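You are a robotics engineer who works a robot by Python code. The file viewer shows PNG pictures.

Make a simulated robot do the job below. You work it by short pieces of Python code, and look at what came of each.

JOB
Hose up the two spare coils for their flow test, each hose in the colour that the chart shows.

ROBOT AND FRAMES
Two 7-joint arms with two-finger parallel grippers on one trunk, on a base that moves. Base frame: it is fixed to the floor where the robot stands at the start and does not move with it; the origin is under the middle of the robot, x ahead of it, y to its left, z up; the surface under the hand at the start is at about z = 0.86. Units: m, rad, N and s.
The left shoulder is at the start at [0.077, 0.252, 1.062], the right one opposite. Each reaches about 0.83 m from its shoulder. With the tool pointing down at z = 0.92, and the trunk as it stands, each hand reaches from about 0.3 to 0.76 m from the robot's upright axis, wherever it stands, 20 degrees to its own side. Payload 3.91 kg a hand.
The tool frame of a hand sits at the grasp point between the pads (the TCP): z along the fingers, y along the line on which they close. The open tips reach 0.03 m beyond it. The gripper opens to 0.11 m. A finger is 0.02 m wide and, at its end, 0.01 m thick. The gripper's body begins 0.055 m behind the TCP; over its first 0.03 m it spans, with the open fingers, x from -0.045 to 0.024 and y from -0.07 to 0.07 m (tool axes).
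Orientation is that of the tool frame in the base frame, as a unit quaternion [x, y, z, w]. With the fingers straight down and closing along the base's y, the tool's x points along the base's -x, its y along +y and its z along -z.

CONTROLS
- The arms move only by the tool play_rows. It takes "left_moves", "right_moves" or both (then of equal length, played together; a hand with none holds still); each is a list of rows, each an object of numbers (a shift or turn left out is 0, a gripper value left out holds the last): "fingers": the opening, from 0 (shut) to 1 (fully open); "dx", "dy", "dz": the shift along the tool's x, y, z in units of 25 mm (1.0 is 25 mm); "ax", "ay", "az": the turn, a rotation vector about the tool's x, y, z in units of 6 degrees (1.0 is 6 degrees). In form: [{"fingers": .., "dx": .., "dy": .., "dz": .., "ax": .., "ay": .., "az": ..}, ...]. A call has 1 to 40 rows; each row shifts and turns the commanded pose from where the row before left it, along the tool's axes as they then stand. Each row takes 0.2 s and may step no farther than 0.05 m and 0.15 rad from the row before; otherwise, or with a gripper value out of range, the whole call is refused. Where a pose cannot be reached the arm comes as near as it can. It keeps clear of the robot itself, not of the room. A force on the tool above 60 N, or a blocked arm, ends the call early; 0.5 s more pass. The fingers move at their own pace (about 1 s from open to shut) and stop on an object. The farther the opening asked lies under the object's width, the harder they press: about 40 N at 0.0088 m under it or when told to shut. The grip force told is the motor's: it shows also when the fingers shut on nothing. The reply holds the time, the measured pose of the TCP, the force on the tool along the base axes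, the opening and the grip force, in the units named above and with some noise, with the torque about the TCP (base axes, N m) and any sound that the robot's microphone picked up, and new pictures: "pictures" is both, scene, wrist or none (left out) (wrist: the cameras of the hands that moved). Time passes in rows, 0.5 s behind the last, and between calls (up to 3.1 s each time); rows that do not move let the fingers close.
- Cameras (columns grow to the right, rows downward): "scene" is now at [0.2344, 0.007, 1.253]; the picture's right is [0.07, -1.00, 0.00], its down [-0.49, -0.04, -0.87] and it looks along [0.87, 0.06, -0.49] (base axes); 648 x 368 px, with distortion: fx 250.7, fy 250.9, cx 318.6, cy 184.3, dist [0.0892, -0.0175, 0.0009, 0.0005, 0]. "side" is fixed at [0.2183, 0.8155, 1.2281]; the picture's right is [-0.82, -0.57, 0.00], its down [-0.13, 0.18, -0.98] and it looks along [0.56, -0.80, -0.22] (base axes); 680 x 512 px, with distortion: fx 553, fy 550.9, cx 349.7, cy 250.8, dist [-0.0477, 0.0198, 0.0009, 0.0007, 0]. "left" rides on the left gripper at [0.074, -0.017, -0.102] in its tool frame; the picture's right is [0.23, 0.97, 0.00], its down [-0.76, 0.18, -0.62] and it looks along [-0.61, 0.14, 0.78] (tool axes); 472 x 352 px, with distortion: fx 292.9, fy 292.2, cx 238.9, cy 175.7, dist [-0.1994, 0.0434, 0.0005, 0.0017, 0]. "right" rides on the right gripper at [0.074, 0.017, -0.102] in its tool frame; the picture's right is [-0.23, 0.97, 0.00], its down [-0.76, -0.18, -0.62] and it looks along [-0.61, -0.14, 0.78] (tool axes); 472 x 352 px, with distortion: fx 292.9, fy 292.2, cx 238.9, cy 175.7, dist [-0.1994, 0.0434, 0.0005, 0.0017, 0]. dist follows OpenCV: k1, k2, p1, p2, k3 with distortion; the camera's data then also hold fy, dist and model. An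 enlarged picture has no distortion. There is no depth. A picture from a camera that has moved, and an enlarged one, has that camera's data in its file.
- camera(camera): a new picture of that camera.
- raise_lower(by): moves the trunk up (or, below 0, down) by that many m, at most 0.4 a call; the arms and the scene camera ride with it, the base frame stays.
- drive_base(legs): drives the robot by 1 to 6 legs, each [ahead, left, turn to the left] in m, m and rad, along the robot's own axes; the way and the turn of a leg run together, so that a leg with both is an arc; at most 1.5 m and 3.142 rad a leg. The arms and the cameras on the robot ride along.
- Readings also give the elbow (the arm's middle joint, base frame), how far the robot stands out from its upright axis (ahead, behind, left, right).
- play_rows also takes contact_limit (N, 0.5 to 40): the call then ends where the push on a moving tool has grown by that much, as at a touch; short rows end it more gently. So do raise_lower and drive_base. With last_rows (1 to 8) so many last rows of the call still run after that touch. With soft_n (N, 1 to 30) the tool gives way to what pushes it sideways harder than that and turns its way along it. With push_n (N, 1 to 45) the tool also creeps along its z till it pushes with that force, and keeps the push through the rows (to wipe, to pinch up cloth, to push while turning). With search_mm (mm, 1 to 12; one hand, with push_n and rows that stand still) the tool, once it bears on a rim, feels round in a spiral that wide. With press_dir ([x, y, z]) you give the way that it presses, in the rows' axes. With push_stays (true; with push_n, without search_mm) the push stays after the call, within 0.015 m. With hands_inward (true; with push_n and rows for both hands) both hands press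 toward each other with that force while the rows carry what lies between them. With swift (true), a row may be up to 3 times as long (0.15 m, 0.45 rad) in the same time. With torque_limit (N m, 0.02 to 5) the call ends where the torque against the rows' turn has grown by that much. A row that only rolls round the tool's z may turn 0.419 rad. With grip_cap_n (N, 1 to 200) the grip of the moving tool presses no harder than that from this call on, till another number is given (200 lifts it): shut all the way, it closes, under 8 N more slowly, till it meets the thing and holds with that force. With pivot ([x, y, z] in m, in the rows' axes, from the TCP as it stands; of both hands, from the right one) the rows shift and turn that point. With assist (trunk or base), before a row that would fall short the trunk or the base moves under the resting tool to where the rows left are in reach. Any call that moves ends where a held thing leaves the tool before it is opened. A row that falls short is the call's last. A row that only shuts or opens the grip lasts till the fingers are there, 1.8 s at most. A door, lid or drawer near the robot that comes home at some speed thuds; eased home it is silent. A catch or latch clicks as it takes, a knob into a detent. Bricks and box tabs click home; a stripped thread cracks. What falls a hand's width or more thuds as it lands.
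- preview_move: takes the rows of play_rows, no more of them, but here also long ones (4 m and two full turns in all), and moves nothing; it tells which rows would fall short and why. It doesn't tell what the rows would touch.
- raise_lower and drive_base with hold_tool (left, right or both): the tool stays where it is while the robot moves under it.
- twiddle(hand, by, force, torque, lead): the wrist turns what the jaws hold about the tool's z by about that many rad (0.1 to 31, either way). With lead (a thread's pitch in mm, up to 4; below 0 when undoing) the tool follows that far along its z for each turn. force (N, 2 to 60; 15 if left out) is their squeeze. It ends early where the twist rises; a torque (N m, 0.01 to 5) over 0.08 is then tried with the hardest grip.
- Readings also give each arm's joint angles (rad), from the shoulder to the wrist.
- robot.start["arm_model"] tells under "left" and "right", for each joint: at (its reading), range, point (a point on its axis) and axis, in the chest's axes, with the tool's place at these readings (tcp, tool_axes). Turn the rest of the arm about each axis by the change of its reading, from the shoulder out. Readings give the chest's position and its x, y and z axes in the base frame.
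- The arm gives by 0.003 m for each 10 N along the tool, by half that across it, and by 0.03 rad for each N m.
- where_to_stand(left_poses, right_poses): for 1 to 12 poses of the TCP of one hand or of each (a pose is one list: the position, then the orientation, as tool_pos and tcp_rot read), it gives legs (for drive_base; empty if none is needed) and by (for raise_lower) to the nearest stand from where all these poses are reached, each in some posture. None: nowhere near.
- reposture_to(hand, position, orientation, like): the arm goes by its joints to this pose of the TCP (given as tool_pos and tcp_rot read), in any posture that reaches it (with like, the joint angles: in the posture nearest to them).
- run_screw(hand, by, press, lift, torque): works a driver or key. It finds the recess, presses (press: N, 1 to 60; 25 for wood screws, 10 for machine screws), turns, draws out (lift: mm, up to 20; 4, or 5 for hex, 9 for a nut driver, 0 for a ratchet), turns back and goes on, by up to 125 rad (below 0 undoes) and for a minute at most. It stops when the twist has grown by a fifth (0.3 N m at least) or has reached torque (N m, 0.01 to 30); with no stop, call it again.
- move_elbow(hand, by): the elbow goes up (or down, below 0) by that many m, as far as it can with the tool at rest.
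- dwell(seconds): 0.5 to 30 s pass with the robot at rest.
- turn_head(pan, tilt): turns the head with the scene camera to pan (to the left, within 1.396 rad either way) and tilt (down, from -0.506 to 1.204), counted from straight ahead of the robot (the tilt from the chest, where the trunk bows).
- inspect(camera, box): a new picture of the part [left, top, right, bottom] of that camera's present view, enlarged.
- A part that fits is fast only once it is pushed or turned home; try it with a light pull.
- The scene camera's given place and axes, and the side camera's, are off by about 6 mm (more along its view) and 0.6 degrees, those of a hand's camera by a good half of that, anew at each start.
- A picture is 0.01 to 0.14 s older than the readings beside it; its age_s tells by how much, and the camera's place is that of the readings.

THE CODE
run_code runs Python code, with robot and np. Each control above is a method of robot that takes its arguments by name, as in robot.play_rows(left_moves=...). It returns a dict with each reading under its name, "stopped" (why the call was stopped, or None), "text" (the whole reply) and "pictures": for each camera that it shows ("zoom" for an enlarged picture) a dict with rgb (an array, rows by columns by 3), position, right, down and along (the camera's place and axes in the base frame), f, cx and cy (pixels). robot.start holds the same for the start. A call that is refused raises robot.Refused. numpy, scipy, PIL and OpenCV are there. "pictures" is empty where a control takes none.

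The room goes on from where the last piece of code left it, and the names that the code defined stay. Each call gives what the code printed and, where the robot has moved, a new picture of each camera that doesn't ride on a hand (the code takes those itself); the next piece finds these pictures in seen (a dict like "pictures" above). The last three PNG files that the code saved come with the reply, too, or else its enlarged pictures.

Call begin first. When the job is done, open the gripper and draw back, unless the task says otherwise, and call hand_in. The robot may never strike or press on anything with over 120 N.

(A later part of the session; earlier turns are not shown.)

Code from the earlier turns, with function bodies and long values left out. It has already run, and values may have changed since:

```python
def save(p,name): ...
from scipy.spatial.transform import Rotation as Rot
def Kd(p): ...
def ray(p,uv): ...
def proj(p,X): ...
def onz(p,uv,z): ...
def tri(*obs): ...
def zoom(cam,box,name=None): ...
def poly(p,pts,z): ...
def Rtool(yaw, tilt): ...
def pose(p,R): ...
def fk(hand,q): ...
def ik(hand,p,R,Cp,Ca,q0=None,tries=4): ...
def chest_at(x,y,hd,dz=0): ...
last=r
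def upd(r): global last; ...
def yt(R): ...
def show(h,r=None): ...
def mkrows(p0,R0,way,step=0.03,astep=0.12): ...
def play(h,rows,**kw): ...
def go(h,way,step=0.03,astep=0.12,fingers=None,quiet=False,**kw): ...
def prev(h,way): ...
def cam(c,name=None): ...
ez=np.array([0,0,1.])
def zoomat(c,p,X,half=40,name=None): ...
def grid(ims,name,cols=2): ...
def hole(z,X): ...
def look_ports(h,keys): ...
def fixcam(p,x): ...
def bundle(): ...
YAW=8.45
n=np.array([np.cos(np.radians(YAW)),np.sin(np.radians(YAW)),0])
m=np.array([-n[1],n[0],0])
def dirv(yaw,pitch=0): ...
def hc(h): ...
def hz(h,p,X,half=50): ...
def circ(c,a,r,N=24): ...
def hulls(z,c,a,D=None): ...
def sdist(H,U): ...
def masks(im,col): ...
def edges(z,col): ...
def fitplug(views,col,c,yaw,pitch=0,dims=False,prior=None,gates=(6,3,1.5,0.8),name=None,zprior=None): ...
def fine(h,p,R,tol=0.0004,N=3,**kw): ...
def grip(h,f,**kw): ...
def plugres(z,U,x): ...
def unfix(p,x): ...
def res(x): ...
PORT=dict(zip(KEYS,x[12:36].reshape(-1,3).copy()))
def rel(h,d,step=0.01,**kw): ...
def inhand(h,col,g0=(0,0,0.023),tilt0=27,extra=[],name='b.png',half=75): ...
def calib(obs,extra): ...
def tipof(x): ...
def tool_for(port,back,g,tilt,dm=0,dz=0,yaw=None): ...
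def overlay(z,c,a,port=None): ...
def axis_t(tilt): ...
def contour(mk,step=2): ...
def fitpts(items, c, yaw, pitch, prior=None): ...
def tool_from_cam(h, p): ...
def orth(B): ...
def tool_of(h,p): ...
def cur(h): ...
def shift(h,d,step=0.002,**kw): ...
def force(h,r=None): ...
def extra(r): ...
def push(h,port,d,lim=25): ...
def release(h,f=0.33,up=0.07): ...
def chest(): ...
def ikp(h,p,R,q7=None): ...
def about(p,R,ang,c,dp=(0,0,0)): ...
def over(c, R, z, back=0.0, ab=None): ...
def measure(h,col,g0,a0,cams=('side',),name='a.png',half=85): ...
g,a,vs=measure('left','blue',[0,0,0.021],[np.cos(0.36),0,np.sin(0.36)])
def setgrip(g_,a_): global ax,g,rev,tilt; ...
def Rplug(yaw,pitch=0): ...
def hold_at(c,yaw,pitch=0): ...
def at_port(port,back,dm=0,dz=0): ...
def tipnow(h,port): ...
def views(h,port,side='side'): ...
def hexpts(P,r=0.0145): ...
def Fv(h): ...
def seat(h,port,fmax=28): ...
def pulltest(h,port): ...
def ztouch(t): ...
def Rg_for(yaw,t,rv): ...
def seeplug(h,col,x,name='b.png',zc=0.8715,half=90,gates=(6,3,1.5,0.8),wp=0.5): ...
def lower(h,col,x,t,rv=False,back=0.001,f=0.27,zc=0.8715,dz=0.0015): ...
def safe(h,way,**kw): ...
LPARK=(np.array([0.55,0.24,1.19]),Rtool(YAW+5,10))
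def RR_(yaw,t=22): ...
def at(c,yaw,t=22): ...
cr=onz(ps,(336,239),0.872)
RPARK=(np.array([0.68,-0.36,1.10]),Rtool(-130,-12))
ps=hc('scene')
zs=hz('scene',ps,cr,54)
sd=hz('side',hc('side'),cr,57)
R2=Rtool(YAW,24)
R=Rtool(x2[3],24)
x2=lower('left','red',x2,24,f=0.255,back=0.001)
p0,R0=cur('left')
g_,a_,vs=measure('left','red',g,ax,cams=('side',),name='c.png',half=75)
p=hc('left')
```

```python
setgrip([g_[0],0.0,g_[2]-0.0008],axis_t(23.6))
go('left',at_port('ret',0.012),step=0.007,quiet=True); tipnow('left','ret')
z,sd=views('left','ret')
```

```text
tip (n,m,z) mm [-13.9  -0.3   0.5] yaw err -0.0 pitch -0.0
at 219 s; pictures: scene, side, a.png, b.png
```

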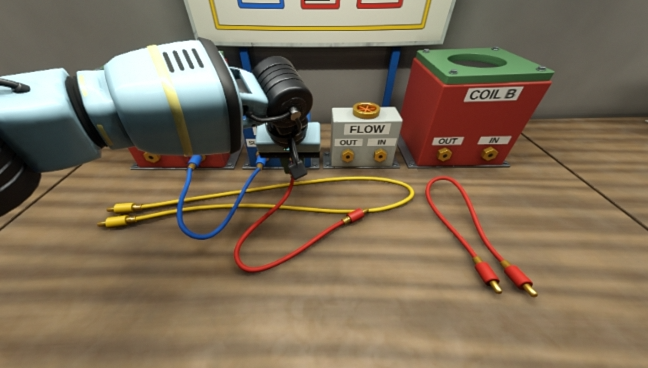

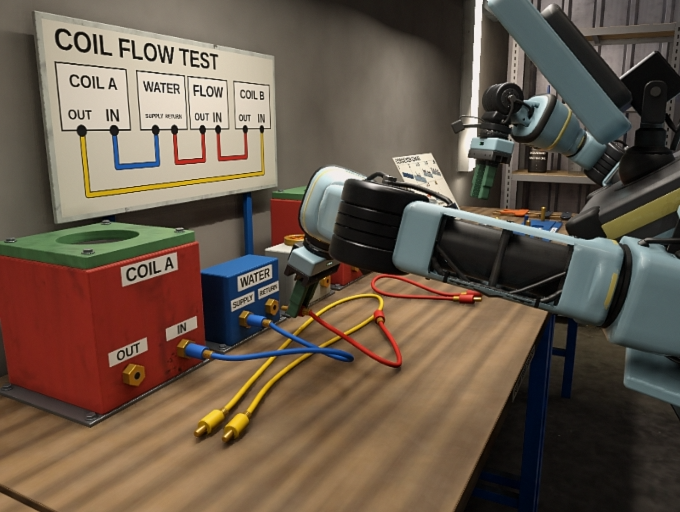

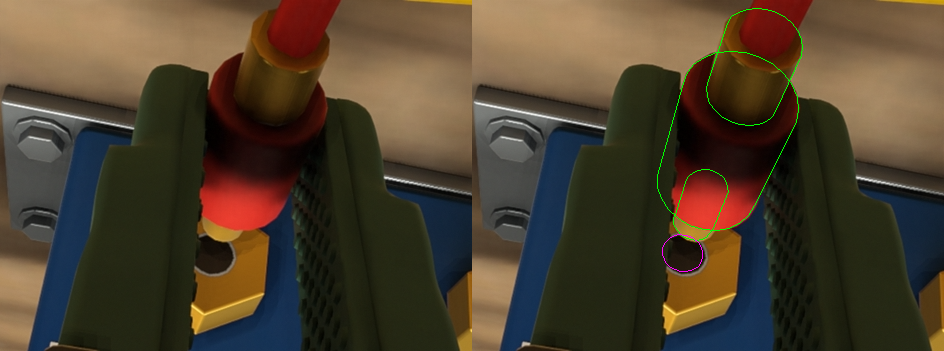

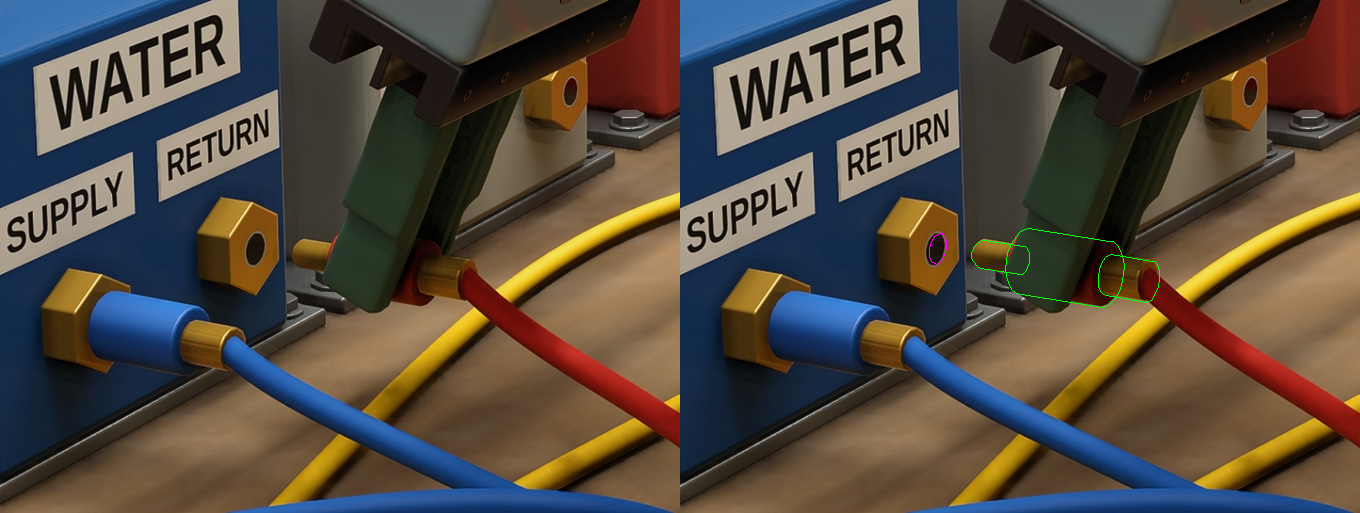

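```python
def insert(h,port,dm,dz,dn,side='side'):
    shift(h,dm*m+dz*ez+dn*n,step=0.003); o=tipnow(h,port)
    o=push(h,port,(0.008-o[0])*n,lim=8)
    ok=False
    if o[0]>0.0035:
        ok=seat(h,port); print('snap',ok)
        if ok: ok=pulltest(h,port)
    views(h,port,side); return ok
ok=insert('left','ret',0.0006,-0.0004,0.010)
```

```text
tip (n,m,z) mm [-3.1 -0.2 -0.1] yaw err 0.1 pitch -0.1
   F (n,m,z) [-2.6 -0.6 -2.6] T [-0.04, 0.15, 0.0] w 0.0185 stop None []
   tip (n,m,z) mm [ 6.6 -0.5 -0.7] yaw err 0.1 pitch -0.3
   []
   F (n,m,z) [-5.3 -0.  -1.7] T [-0.01, 0.16, 0.03] w 0.0185 stop None []
   tip (n,m,z) mm [ 7.9 -0.2 -1.1] yaw err 0.1 pitch -0.5
   []
   F (n,m,z) [-4.3  0.  -2.3] T [-0.02, 0.15, 0.0] w 0.0185 stop None []
   tip (n,m,z) mm [11.  -1.  -2.4] yaw err 0.1 pitch -0.5
   []
   F (n,m,z) [-7.1  1.5 -0.4] T [0.02, 0.14, 0.07] w 0.0185 stop None []
   tip (n,m,z) mm [12.4 -0.  -0.1] yaw err 0.1 pitch -0.4
   []
   F (n,m,z) [-10.1   0.7  -0.2] T [-0.06, 0.23, 0.04] w 0.0185 stop None []
   tip (n,m,z) mm [13.3 -0.7 -0.1] yaw err 0.1 pitch -0.6
   []
   F (n,m,z) [-13.7   2.5   0. ] T [0.05, 0.3, 0.11] w 0.0185 stop None []
   tip (n,m,z) mm [14.7 -0.2  0.4] yaw err 0.1 pitch -0.8
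   []
   F (n,m,z) [-12.    0.2  -0.4] T [-0.03, 0.26, -0.04] w 0.0185 stop None ['heard: snap']
   tip (n,m,z) mm [16.5 -0.6 -1.1] yaw err -0.0 pitch -0.8
   ['heard: snap']
snap True
   tip (n,m,z) mm [16.5 -0.6 -1.1] yaw err -0.0 pitch -0.8
   F (n,m,z) [-4.9 -0.8 -0.5] T [0.0, 0.14, -0.02] w 0.0185 stop None []
   tip (n,m,z) mm [17.9  0.2 -0. ] yaw err -0.1 pitch -0.2
   []
   F (n,m,z) [ 2.9 -1.1 -2. ] T [-0.05, -0.01, -0.04] w 0.0185 stop None []
   tip (n,m,z) mm [18.3 -0.1 -0.9] yaw err 0.0 pitch -0.0
   []
   F (n,m,z) [ 7.3 -1.8 -1.9] T [-0.01, -0.09, -0.09] w 0.0185 stop None []
   tip (n,m,z) mm [17.2 -0.9 -1.6] yaw err -0.0 pitch 0.2
   []
   F (n,m,z) [ 2.6 -1.8 -0.5] T [-0.01, -0.1, -0.04] w 0.0185 stop None []
   tip (n,m,z) mm [17.2 -0.8 -1.6] yaw err -0.1 pitch 0.1
   []
pull test ok: True
at 235 s; pictures: scene, side, a.png, b.png
```

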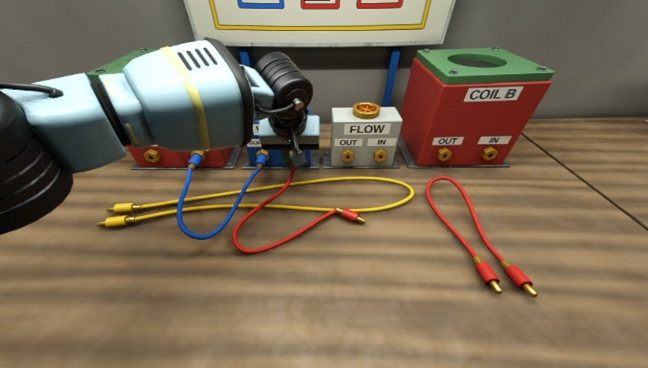

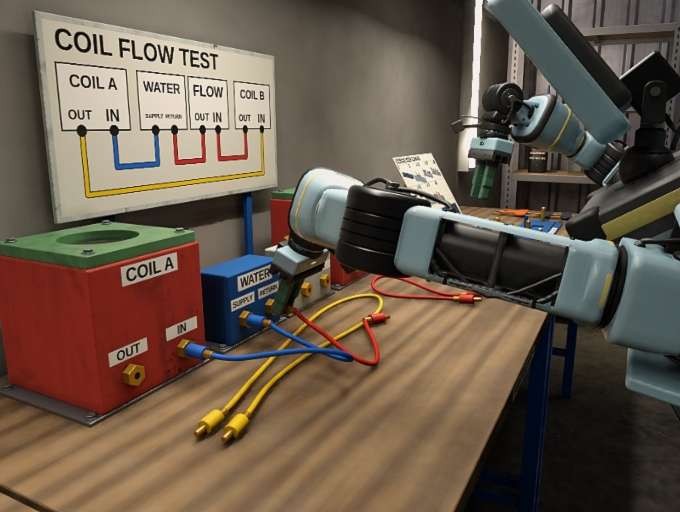

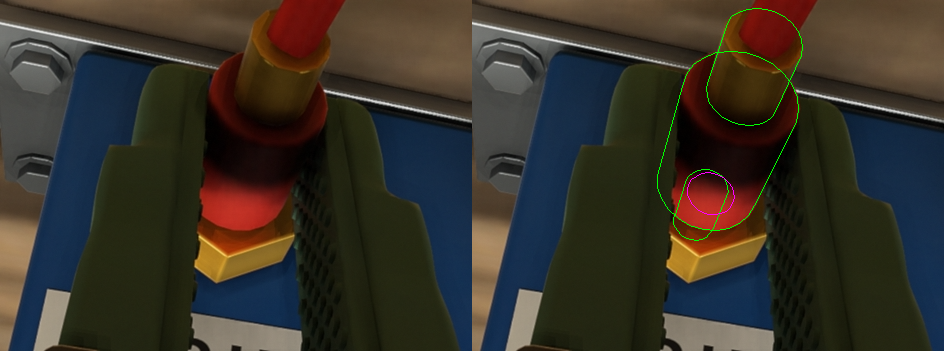

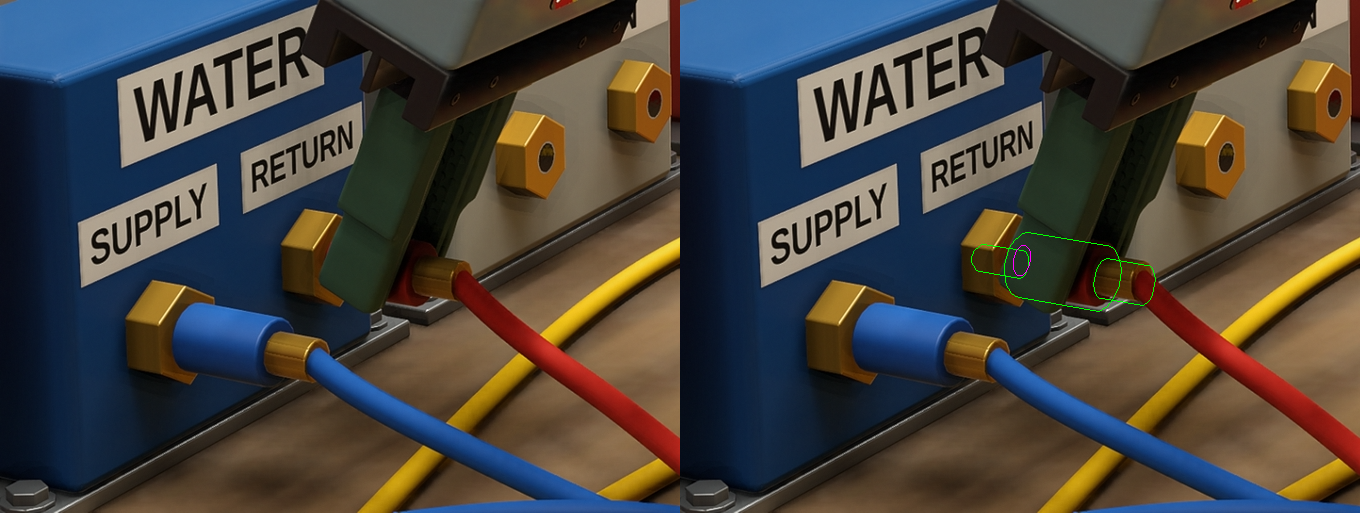

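```python
release('left')
safe('left',[(np.array([0.68,0.16,1.12]),Rtool(YAW+5,15)),LPARK])
ps=hc('scene'); cr=onz(ps,(350,215),0.872); print(cr)
zs=hz('scene',ps,cr,54); sd=hz('side',hc('side'),cr,57)
x3=fitplug([zs,sd],'red',cr,-115,-3,name='c.png')
```

```text
left t 238.5 p [0.8081, 0.0884, 1.0309] ytr (8.46, 23.26, 0.13) F [-1.1, 0.3, -0.8] T [-0.02, 0.0, 0.03] w 0.0366 0.0 q [2.489, 0.246, -1.663, 1.295, -1.597, 1.461, -2.075] stop None
    ["left joints allow a turn about the tool's z of: [0.873, -5.061]"]
    err [ 0.0008 -0.0028  0.0012] [-0.06 -0.07 -0.02]
preview: every row is in reach
left t 241.4 p [0.5485, 0.2407, 1.1874] ytr (13.35, 10.37, -0.29) F [-0.4, -0.3, -0.6] T [0.04, -0.01, 0.01] w 0.0366 0.0 q [2.859, 0.846, -1.438, 1.866, -1.044, 1.967, -1.894] stop None
    ["left joints allow a turn about the tool's z of: [1.047, -4.887]"]
    err [-0.001   0.0024 -0.0026] [-0.13 -0.49 -0.06]
[ 0.7553 -0.0336  0.872 ]
fit [ 0.7528 -0.0334  0.8737] yaw -110.3 pitch -3.2 [] [(116, 0.37), (82, 0.35)]
at 241 s; pictures: scene, side, c.png
```

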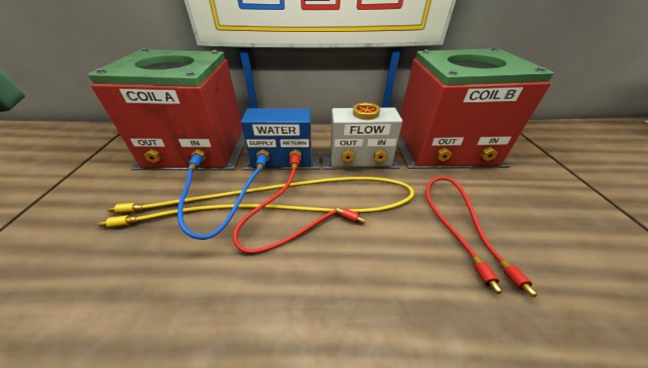

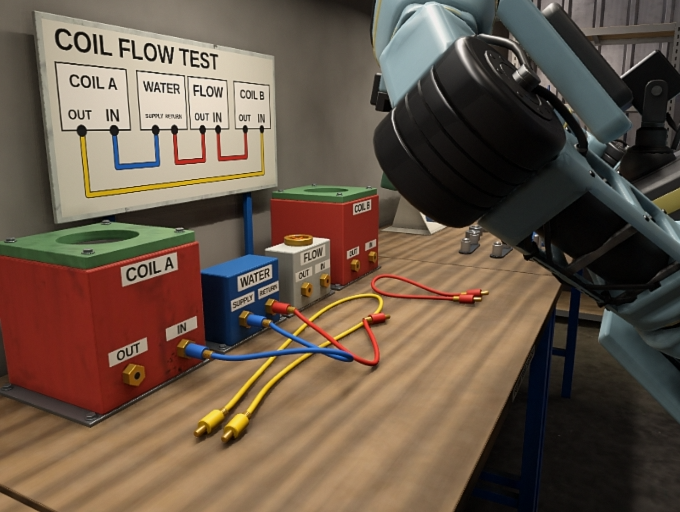

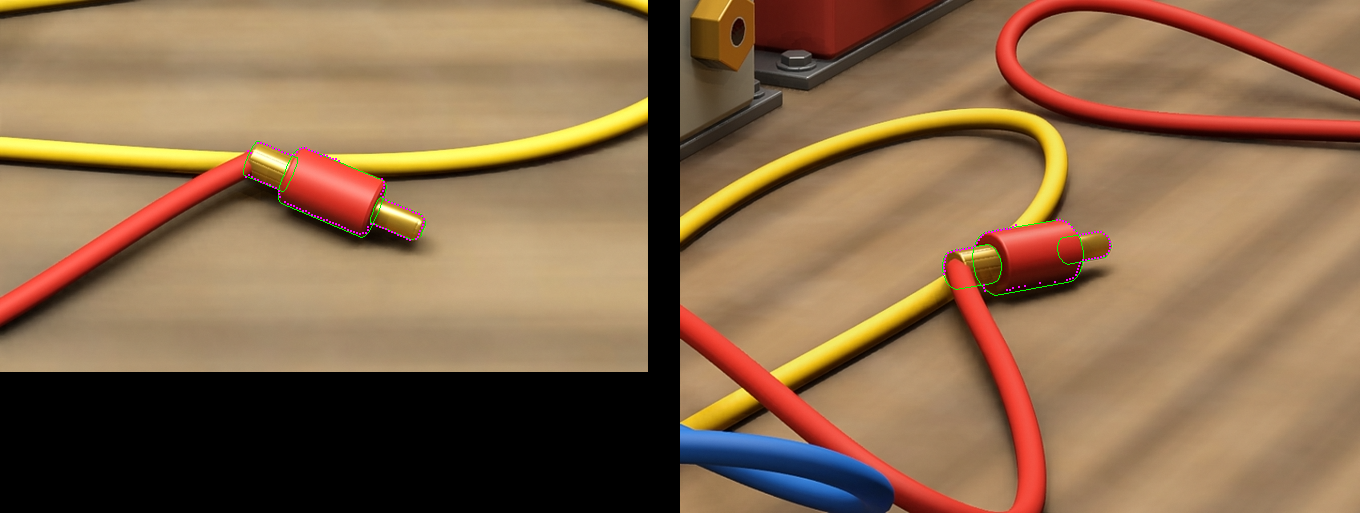

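```python
x3[2]=0.872; T=18; R=Rtool(x3[3],T); ab=dirv(x3[3]); R2=Rtool(YAW,T+3)
pg=over(x3[:3],R,0.894,0,ab)
prev('right',[(pg+[0,0,0.06],R),(pg,R),(PORT['Fout']-0.010*n-R2.apply([0,0,0.021]),R2)])
safe('right',[(np.array([0.72,-0.15,1.05]),Rtool(-115,10)),(pg+[0,0,0.055]+0.015*ab,R)],fingers=0.25)
x3=seeplug('right','red',x3,half=110,zc=0.872)
p=hc('right'); save(p,'a.png')
```

```text
preview: every row is in reach
preview: every row is in reach
right t 244.7 p [0.7469, -0.0403, 0.9459] ytr (-110.26, 17.84, -0.37) F [-0.6, 0.0, 0.4] T [0.03, -0.01, -0.02] w 0.0282 0.0 q [2.417, 0.101, -1.824, 1.148, -1.248, 1.799, -0.091] stop None
    ["right joints allow a turn about the tool's z of: [3.316, -2.793]"]
    err [-0.0041 -0.0004 -0.0029] [0.21 0.17 0.07]
fit [ 0.7506 -0.0373  0.872 ] yaw -110.5 pitch -1.1 [] [(113, 0.36)]
at 245 s; pictures: scene, side, b.png, a.png
```

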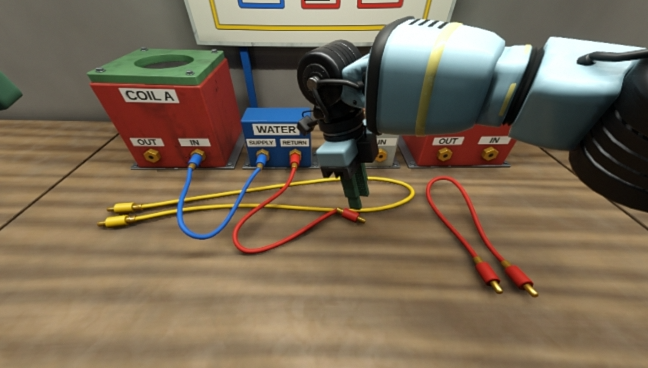

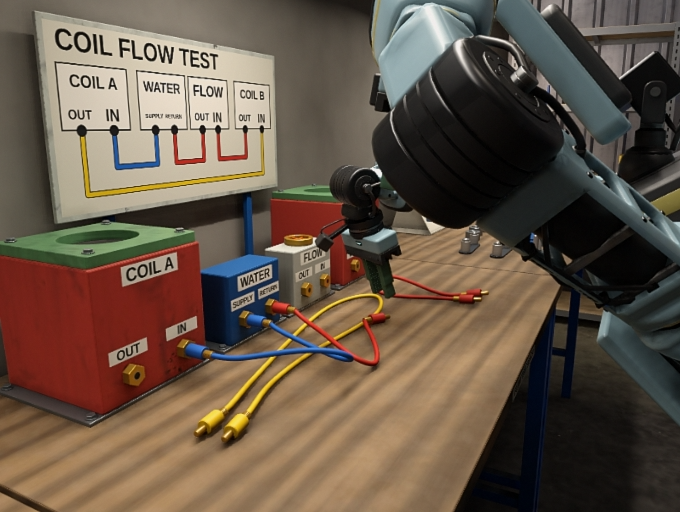

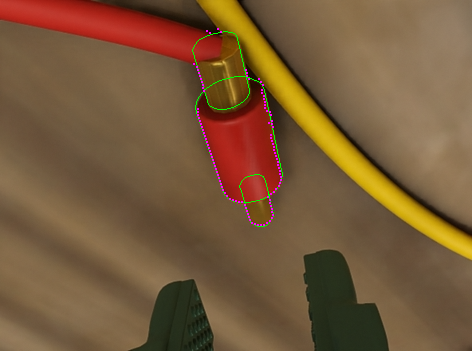

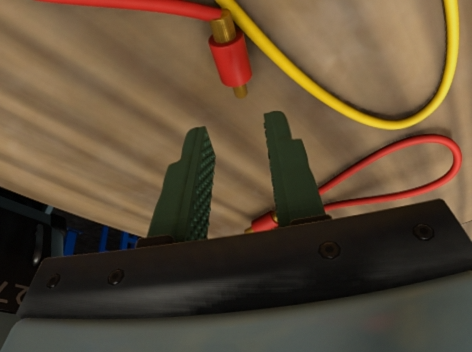

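```python
z=hz('right',hc('right'),x3[:3],110); ab=dirv(x3[3]); lb=np.array([-ab[1],ab[0],0])
for u in [(222,15),(260,65),(300,115),(350,165),(400,210),(450,243)]:
    d=onz(z,u,0.8645)-x3[:3]; print(round(d@ab,4),round(d@lb,4))
```

```text
-0.0321 0.0031
-0.0171 0.0101
0.0005 0.0189
0.0222 0.0326
0.0461 0.0492
0.0682 0.0687
at 245 s; pictures: 752_zoom.png
```

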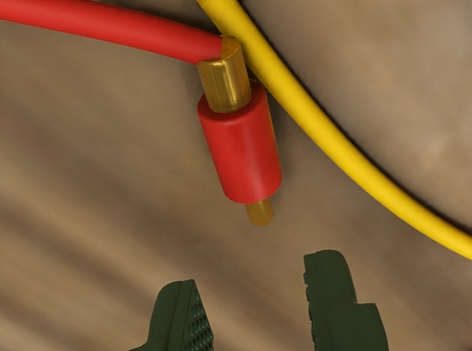

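```python
R=Rtool(x3[3],T); zg=ztouch(T)+0.0015
pf=over(x3[:3],R,zg,-0.031,ab)
go('right',(pf+[0,0,0.02],R),step=0.01,fingers=0.25,quiet=True)
go('right',(pf,R),step=0.003,contact_limit=3)
x3b=seeplug('right','red',x3,name='c.png',zc=0.872,gates=(4,2.5,1.5,0.8))
pp,RR=cur('right'); print(RR.inv().apply(x3b[:3]-pp))
if not last['stopped']:
    go('right',(over(x3b[:3],R,zg,0.001,ab),R),step=0.003,contact_limit=4)
    x3c=seeplug('right','red',x3b,name='a.png',zc=0.872,gates=(5,2.5,1.5,0.8))
    pp,RR=cur('right'); print(RR.inv().apply(x3c[:3]-pp))
    zoom('side',[325,280,425,355],'b.png')
```

```text
right t 247.9 p [0.7435, -0.0604, 0.8932] ytr (-110.53, 17.62, -0.03) F [0.8, 0.4, -0.7] T [0.03, -0.02, -0.02] w 0.0282 0.0 q [2.318, 0.169, -1.862, 1.257, -1.323, 1.698, -0.04] stop None
    ["right joints allow a turn about the tool's z of: [3.316, -2.967]"]
    err [ 0.0008 -0.0001 -0.0026] [ 0.25 -0.06 -0.18]
fit [ 0.7514 -0.0369  0.8713] yaw -111.0 pitch -2.8 [] [(190, 0.29)]
[ 0.0293 -0.0002  0.0112]
right t 250.6 p [0.7548, -0.03, 0.8955] ytr (-110.52, 17.68, 0.06) F [0.6, -0.2, -0.4] T [-0.01, 0.05, 0.01] w 0.0282 0.0 q [2.299, 0.059, -1.852, 1.089, -1.321, 1.723, -0.094] stop None
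    ["right joints allow a turn about the tool's z of: [3.142, -2.793]"]
    err [ 0.0011 -0.0012  0.0009] [ 0.19 -0.16 -0.22]
fit [ 0.762 -0.026  0.873] yaw -116.1 pitch -4.5 [] [(145, 0.32)]
[0.0127 0.0047 0.0184]
at 251 s; pictures: scene, side, c.png, a.png, b.png
```

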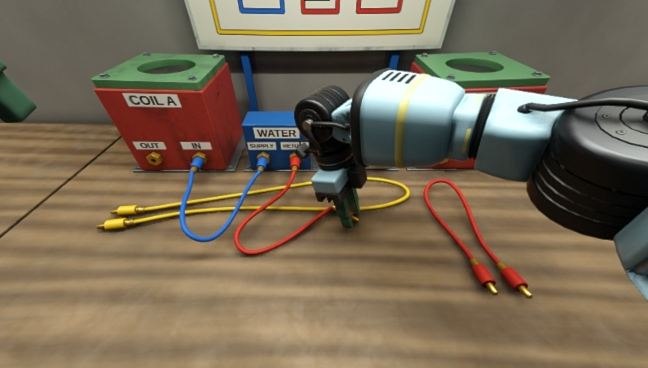

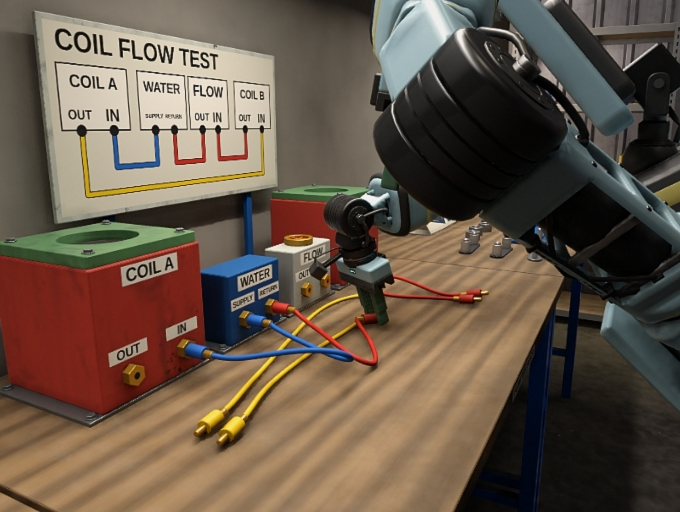

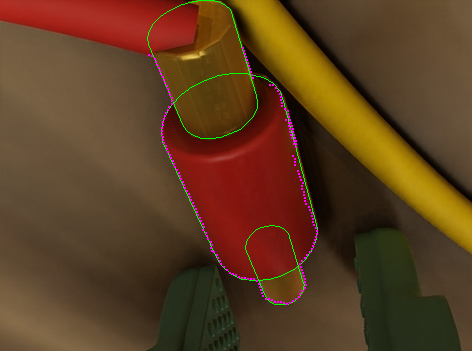

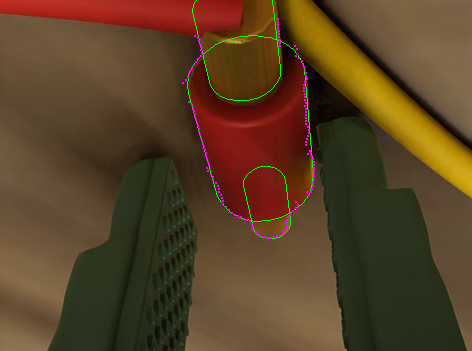

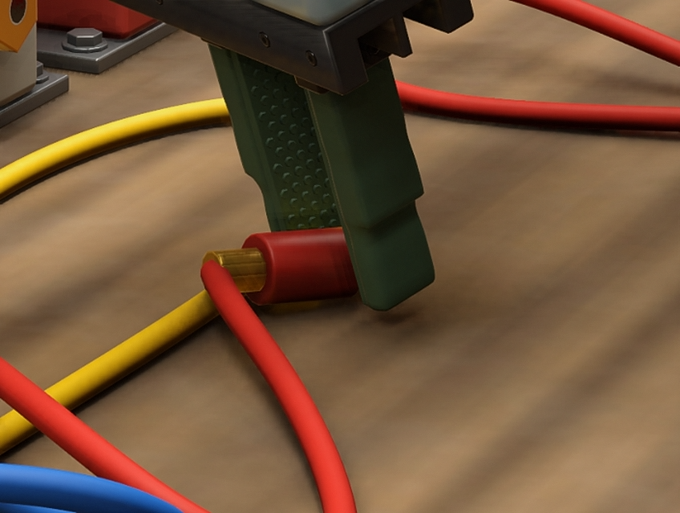

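```python
ab=dirv(x3c[3]); R=Rtool(x3c[3]+2,T)
go('right',(over(x3c[:3],R,zg-0.0005,0.002,ab),R),step=0.003,contact_limit=4)
x3d=seeplug('right','red',x3c,name='a.png',zc=0.8725,gates=(6,4,2.5,1.5,0.8))
pp,RR=cur('right'); print(RR.inv().apply(x3d[:3]-pp))
zoom('side',[315,275,415,350],'b.png')
```

```text
right t 252.4 p [0.7641, -0.017, 0.8942] ytr (-114.05, 18.03, 0.52) F [-0.2, -2.5, 2.4] T [-0.05, -0.03, -0.04] w 0.0282 0.1 q [2.281, -0.01, -1.854, 0.955, -1.316, 1.745, -0.096] stop None
    ["right joints allow a turn about the tool's z of: [3.142, -2.793]"]
    err [-0.0025  0.0018  0.0011] [-0.33 -0.33  0.05]
fit [ 0.7683 -0.013   0.8731] yaw -126.6 pitch -5.1 [] [(141, 0.25)]
[0.0115 0.0032 0.0184]
at 253 s; pictures: scene, side, a.png, b.png
```

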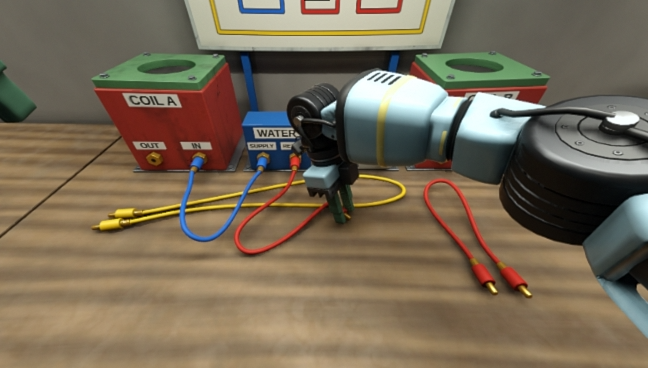

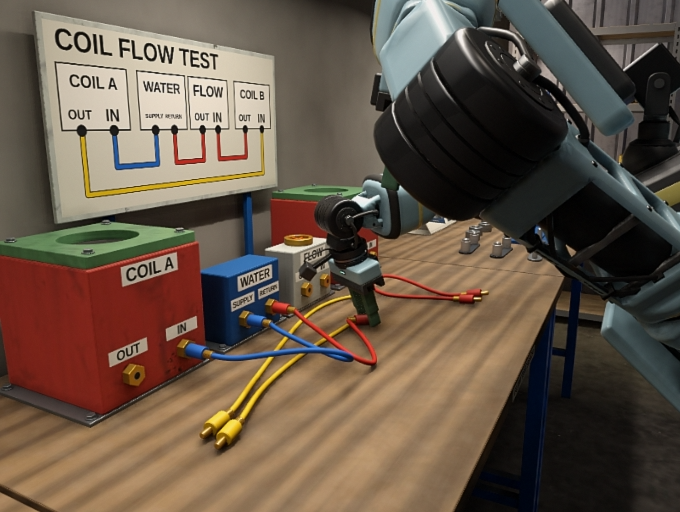

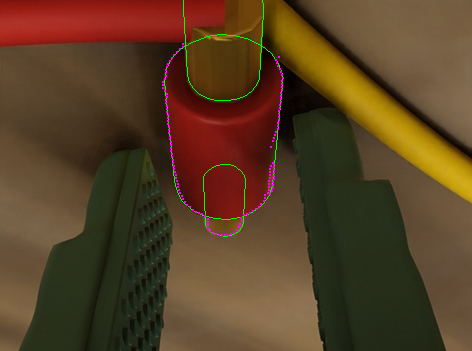

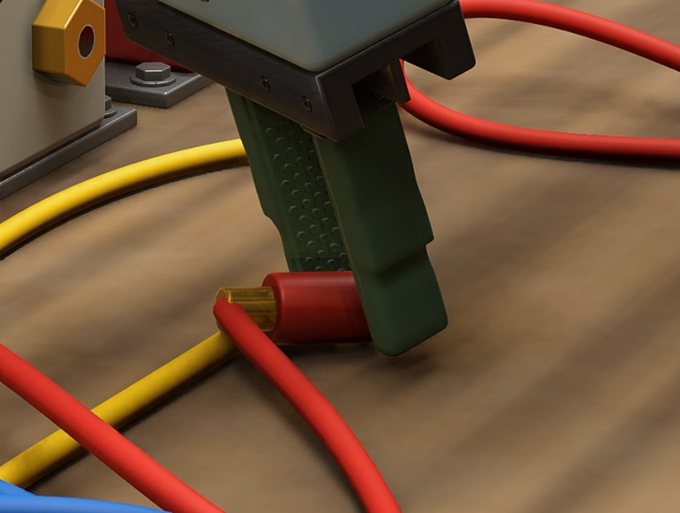

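```python
ab=dirv(x3d[3]); R=Rtool(x3d[3],T-2); zg=ztouch(T-2)+0.0015
prev('right',[(over(x3d[:3],R,zg,0.003,ab),R)])
go('right',(over(x3d[:3],R,zg,-0.012,ab),R),step=0.003,astep=0.06,fingers=0.225,quiet=True)
x3e=seeplug('right','red',x3d,name='c.png',zc=0.873,gates=(6,4,2.5,1.5,0.8))
pp,RR=cur('right'); print(RR.inv().apply(x3e[:3]-pp))
ab=dirv(x3e[3])
go('right',(over(x3e[:3],R,zg,0.0,ab),R),step=0.003,contact_limit=4)
x3f=seeplug('right','red',x3e,name='a.png',zc=0.873,gates=(6,4,2.5,1.5,0.8))
pp,RR=cur('right'); print(RR.inv().apply(x3f[:3]-pp))
zoom('side',[315,275,415,350],'b.png')
```

```text
preview: every row is in reach
fit [ 0.7715 -0.0115  0.8746] yaw -126.6 pitch -1.5 [] [(150, 0.4)]
[ 0.0147 -0.0006  0.0152]
right t 255.8 p [0.774, -0.0069, 0.892] ytr (-126.51, 15.57, 0.0) F [0.0, -0.6, -0.1] T [-0.04, -0.02, -0.04] w 0.0244 0.4 q [2.257, -0.044, -1.833, 0.836, -1.283, 1.733, 0.045] stop None
    ["right joints allow a turn about the tool's z of: [2.967, -2.967]"]
    err [-0.0009  0.0012 -0.001 ] [ 0.35 -0.25  0.08]
fit [ 0.7762 -0.003   0.8731] yaw -129.3 pitch -1.0 [] [(121, 0.37)]
[0.0089 0.0001 0.0177]
at 256 s; pictures: scene, side, c.png, a.png, b.png
```

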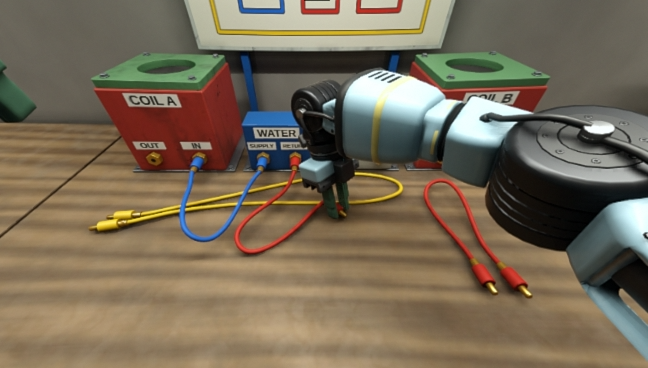

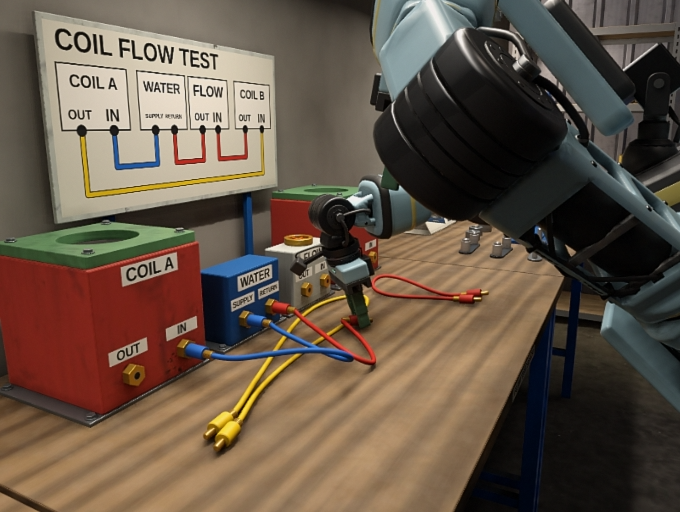

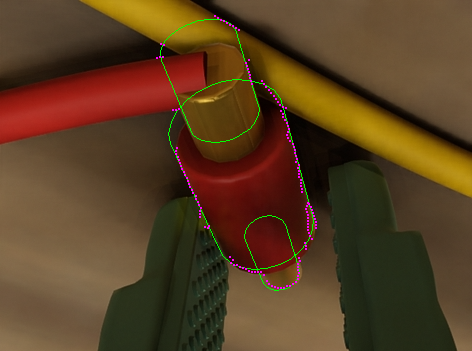

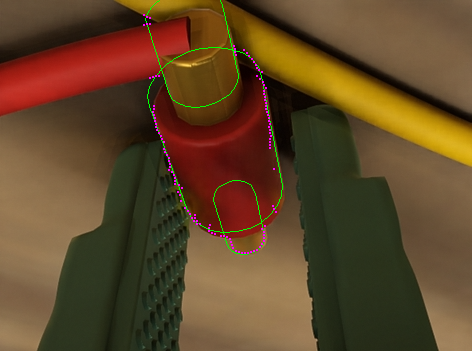

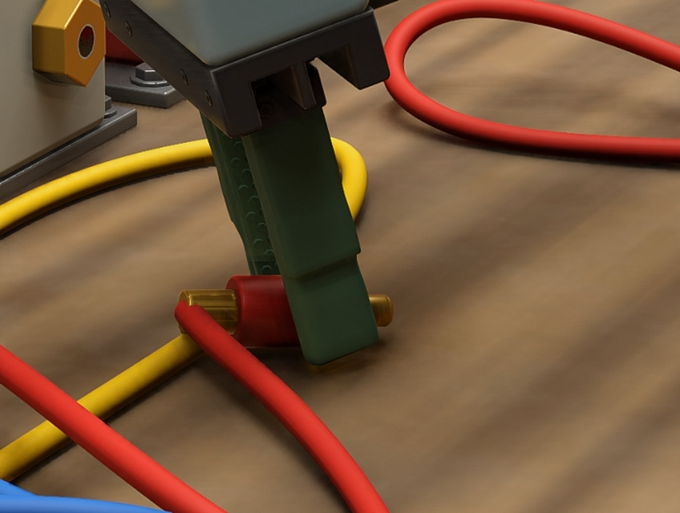

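```python
grip('right',0.0)
setgrip([0.007,0,0.0195],axis_t(18))
p0,R0=cur('right')
safe('right',[(p0+[-0.01,-0.008,0.025],R0)],step=0.008)
g_,a_,vs=measure('right','red',g,ax,cams=('side',),name='c.png',half=80)
```

```text
right t 256.7 p [0.774, -0.007, 0.8921] ytr (-126.51, 15.67, -0.05) F [0.0, 0.6, 0.5] T [-0.02, -0.03, -0.01] w 0.0182 39.8 q [2.257, -0.044, -1.833, 0.836, -1.283, 1.733, 0.045] stop None
    ["right joints allow a turn about the tool's z of: [2.967, -2.967]"]
preview: every row is in reach
right t 257.9 p [0.765, -0.0148, 0.9182] ytr (-126.5, 15.47, 0.05) F [0.5, 0.7, 0.0] T [0.0, -0.01, 0.0] w 0.0182 39.6 q [2.306, 0.014, -1.81, 0.948, -1.262, 1.756, 0.099] stop None
    ["right joints allow a turn about the tool's z of: [2.967, -3.142]"]
    err [-0.     -0.0009  0.0011] [ 0.06 -0.02  0.03]
fit [ 0.7647 -0.015   0.8984] yaw -128.0 pitch -4.9 [] [(156, 0.25), (27, 0.37)]
in hand g [0.0059 0.0008 0.0194] axis [-0.9367 -0.0269  0.3491] tilt 20.4 skew -1.5
at 258 s; pictures: scene, side, c.png
```

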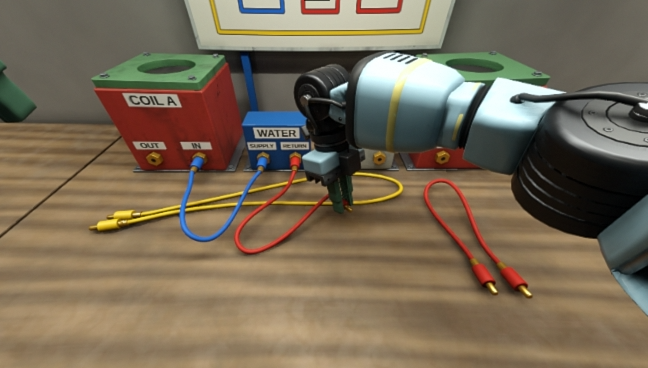

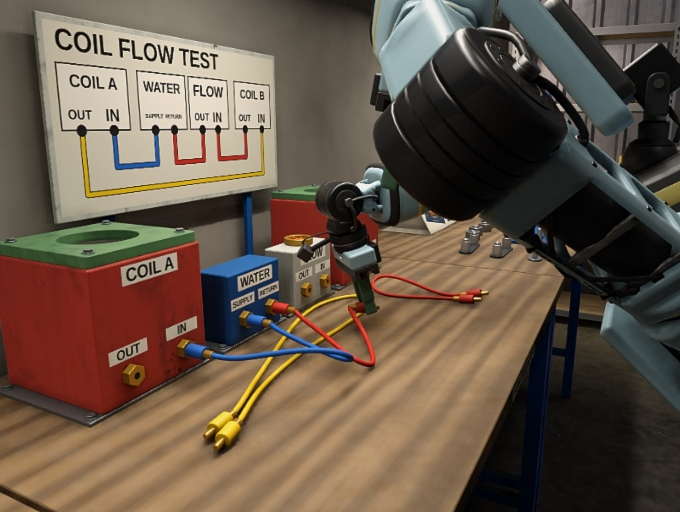

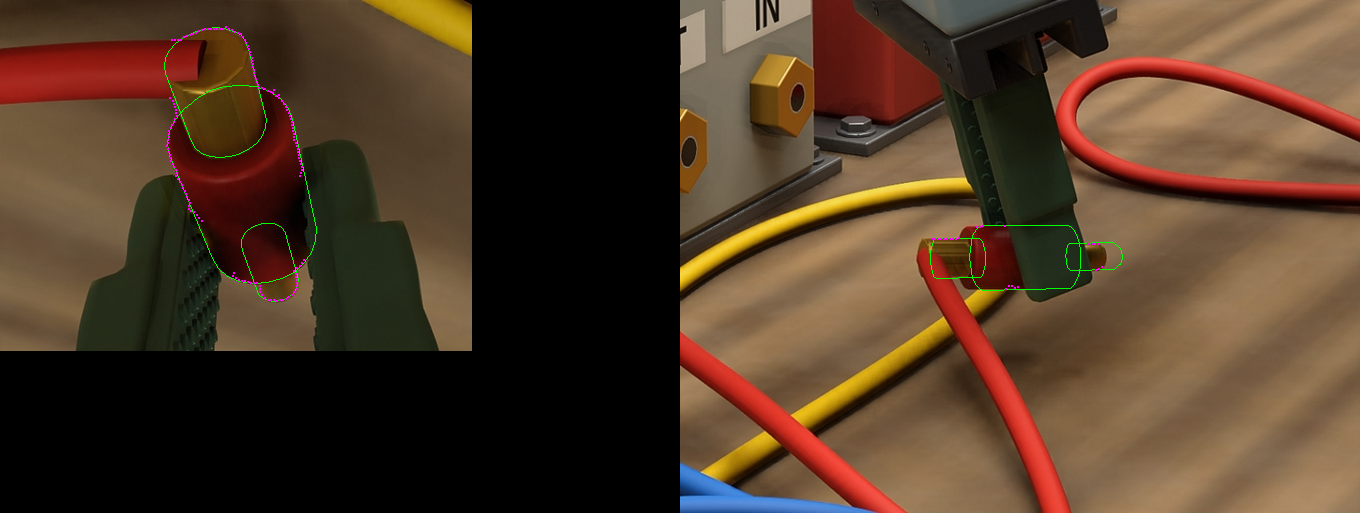

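```python
setgrip([0.007,0.0005,0.019],axis_t(20))
safe('right',[hold_at((0.765,-0.03,0.91),-90),hold_at((0.78,-0.04,0.912),-45),hold_at((0.80,-0.04,0.912),-10),at_port('Fout',0.04)],step=0.012,astep=0.08)
go('right',at_port('Fout',0.014),step=0.007,quiet=True); tipnow('right','Fout')
z,sd=views('right','Fout')
```

```text
preview: every row is in reach
right t 264.8 p [0.834, -0.03, 0.9285] ytr (8.09, 19.96, -0.38) F [0.3, -0.3, -0.4] T [-0.01, -0.02, 0.02] w 0.0183 40.0 q [2.337, 0.264, -1.789, 1.311, -1.639, 1.293, -2.082] stop None
    ["right joints allow a turn about the tool's z of: [5.061, -0.873]"]
    err [ 0.0011  0.0005 -0.0004] [-0.38 -0.05 -0.4 ]
   tip (n,m,z) mm [-14.4  -0.2   0.5] yaw err 0.1 pitch 0.1
at 266 s; pictures: scene, side, a.png, b.png
```

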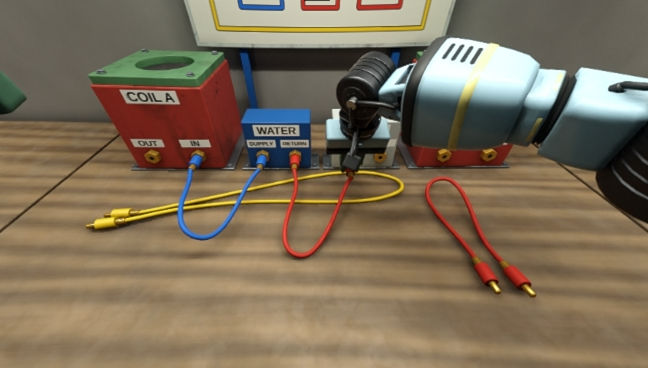

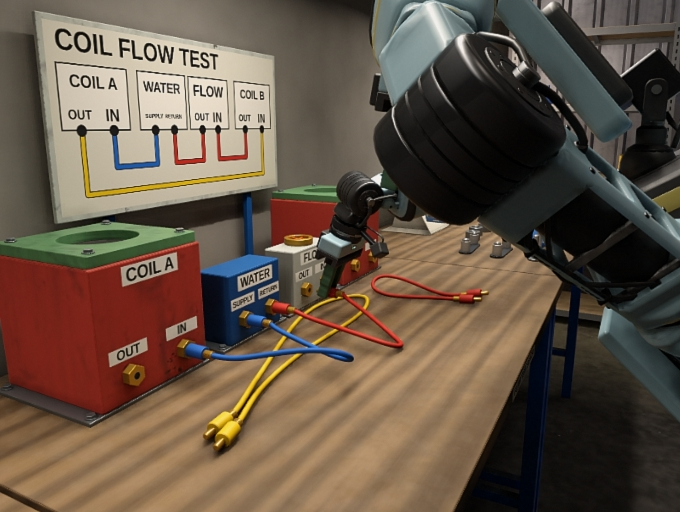

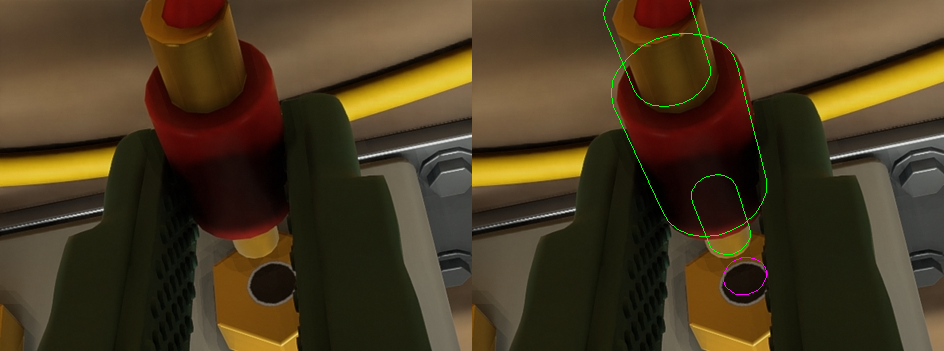

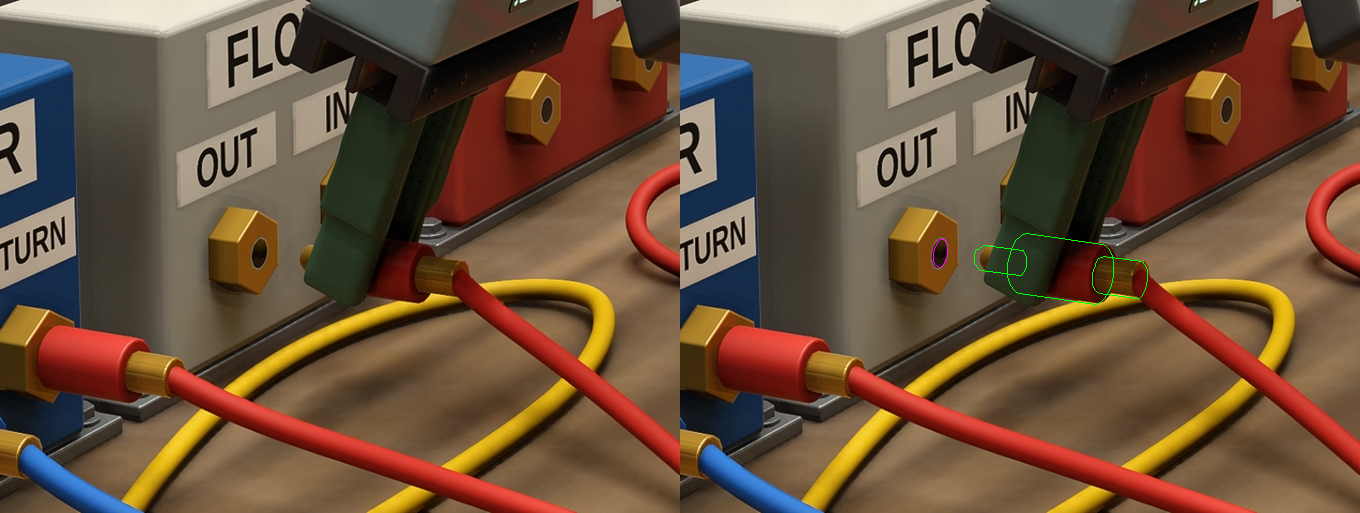

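```python
def anchor(z,P,uv):
    # shift the camera sideways so that P lands on the marked pixel
    O,v=ray(z,uv); d=P-O; e=d-v*(d@v); q=dict(z); q['position']=z['position']+e; print('anchor shift',e); return q,e
za,e=anchor(z,PORT['Fout'],(273,284))
ih=[(za,0,[(146,95),(152,72),(250,47),(272,75),(200,225),(235,238),(270,232)]),(za,1,[(234,243),(250,258),(268,254),(278,238)]),(za,2,[(143,25),(160,80),(178,108),(200,113),(230,103),(244,80),(235,30)])]
isd=[(sd,1,[(301,256),(305,246),(307,267)]),(sd,2,[(430,257),(455,259),(435,292),(455,295),(416,275)]),(sd,0,[(400,240),(420,243),(400,300),(418,302)])]
pp,RR=cur('right'); c=pp+RR.apply(g)
for items in (ih,ih+isd):
    xx=fitpts(items,c,YAW,0); t=tipof(xx)-PORT['Fout']; print('tip rel port',np.round([t@n,t@m,t[2]],4),'g',RR.inv().apply(xx[:3]-e-pp))
grid([overlay(za,xx[:3],dirv(*xx[3:]),PORT['Fout']),overlay(sd,xx[:3],dirv(*xx[3:]),PORT['Fout'])],'a.png')
```

```text
anchor shift [-0.001   0.0001 -0.0016]
[ 0.8578 -0.0265  0.9081  7.1334 -0.6635] [-0.1  0.3 -0.2  0.  -0.3 -0.4  0.2  0.1  0.1  0.   0.1 -0.2  0.4  0.1  0.   0.  -0.2  0.2]
tip rel port [-0.0147 -0.0003 -0.0007] g [0.0061 0.001  0.0185]
[ 0.8557 -0.0265  0.9098  6.9022 -1.0316] [-0.4 -0.2 -0.5 -0.2 -0.5 -0.6  0.  -0.1 -0.1 -0.1  0.1 -0.3  0.3  0.1  0.1  0.1 -0.2  0.  -0.5  0.3 -0.9 -0.7 -0.3 -0.3 -0.2 -0.1 -0.3 -0.5 -0.
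 -0.2]
tip rel port [-0.0168 -0.0001  0.0008] g [0.0074 0.0013 0.0162]
at 266 s; pictures: a.png
```

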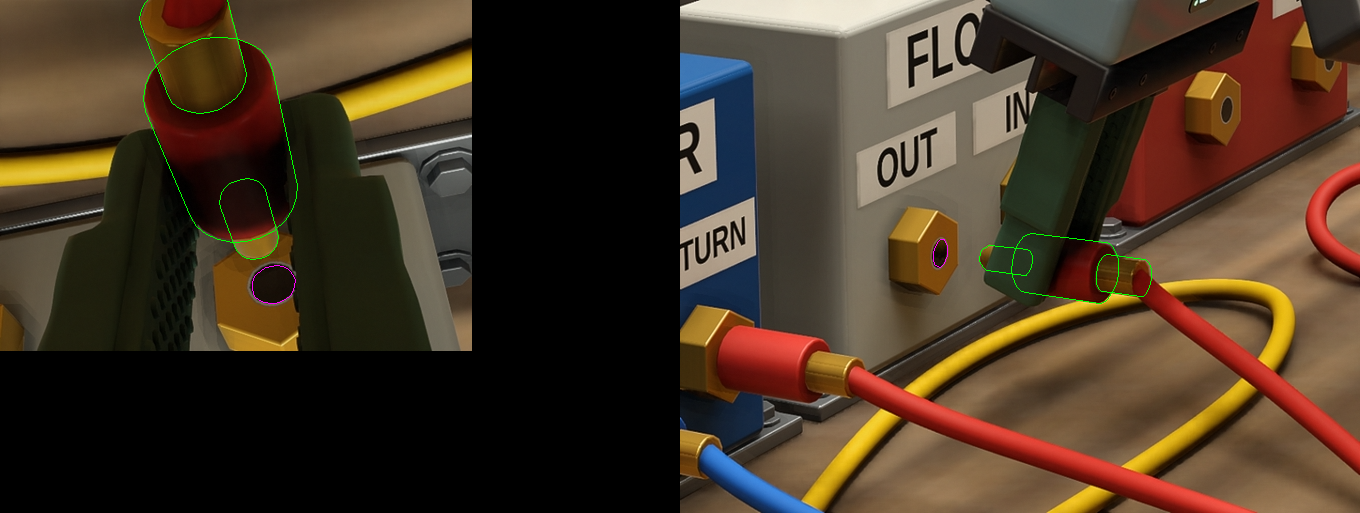

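```python
setgrip([0.0076,0.0008,0.0172],axis_t(21))
pp,RR=cur('right'); tp=tipof(xx); Q=Rot.from_rotvec(np.radians(1.2)*ez-np.radians(0.8)*m)
go('right',(tp+Q.apply(pp-tp)+0.012*n+0.0001*m-0.0005*ez,Q*RR),step=0.003,quiet=True); o=tipnow('right','Fout')
o=push('right','Fout',0.0125*n,lim=8)
z,sd=views('right','Fout')
```

```text
tip (n,m,z) mm [-5.5  1.2 -2.1] yaw err 1.6 pitch -0.0
   F (n,m,z) [-5.9 -0.9 -2.1] T [-0.05, 0.17, -0.06] w 0.0183 stop None []
   tip (n,m,z) mm [7.3 0.5 0.1] yaw err 1.5 pitch -0.4
   []
at 270 s; pictures: scene, side, a.png, b.png
```

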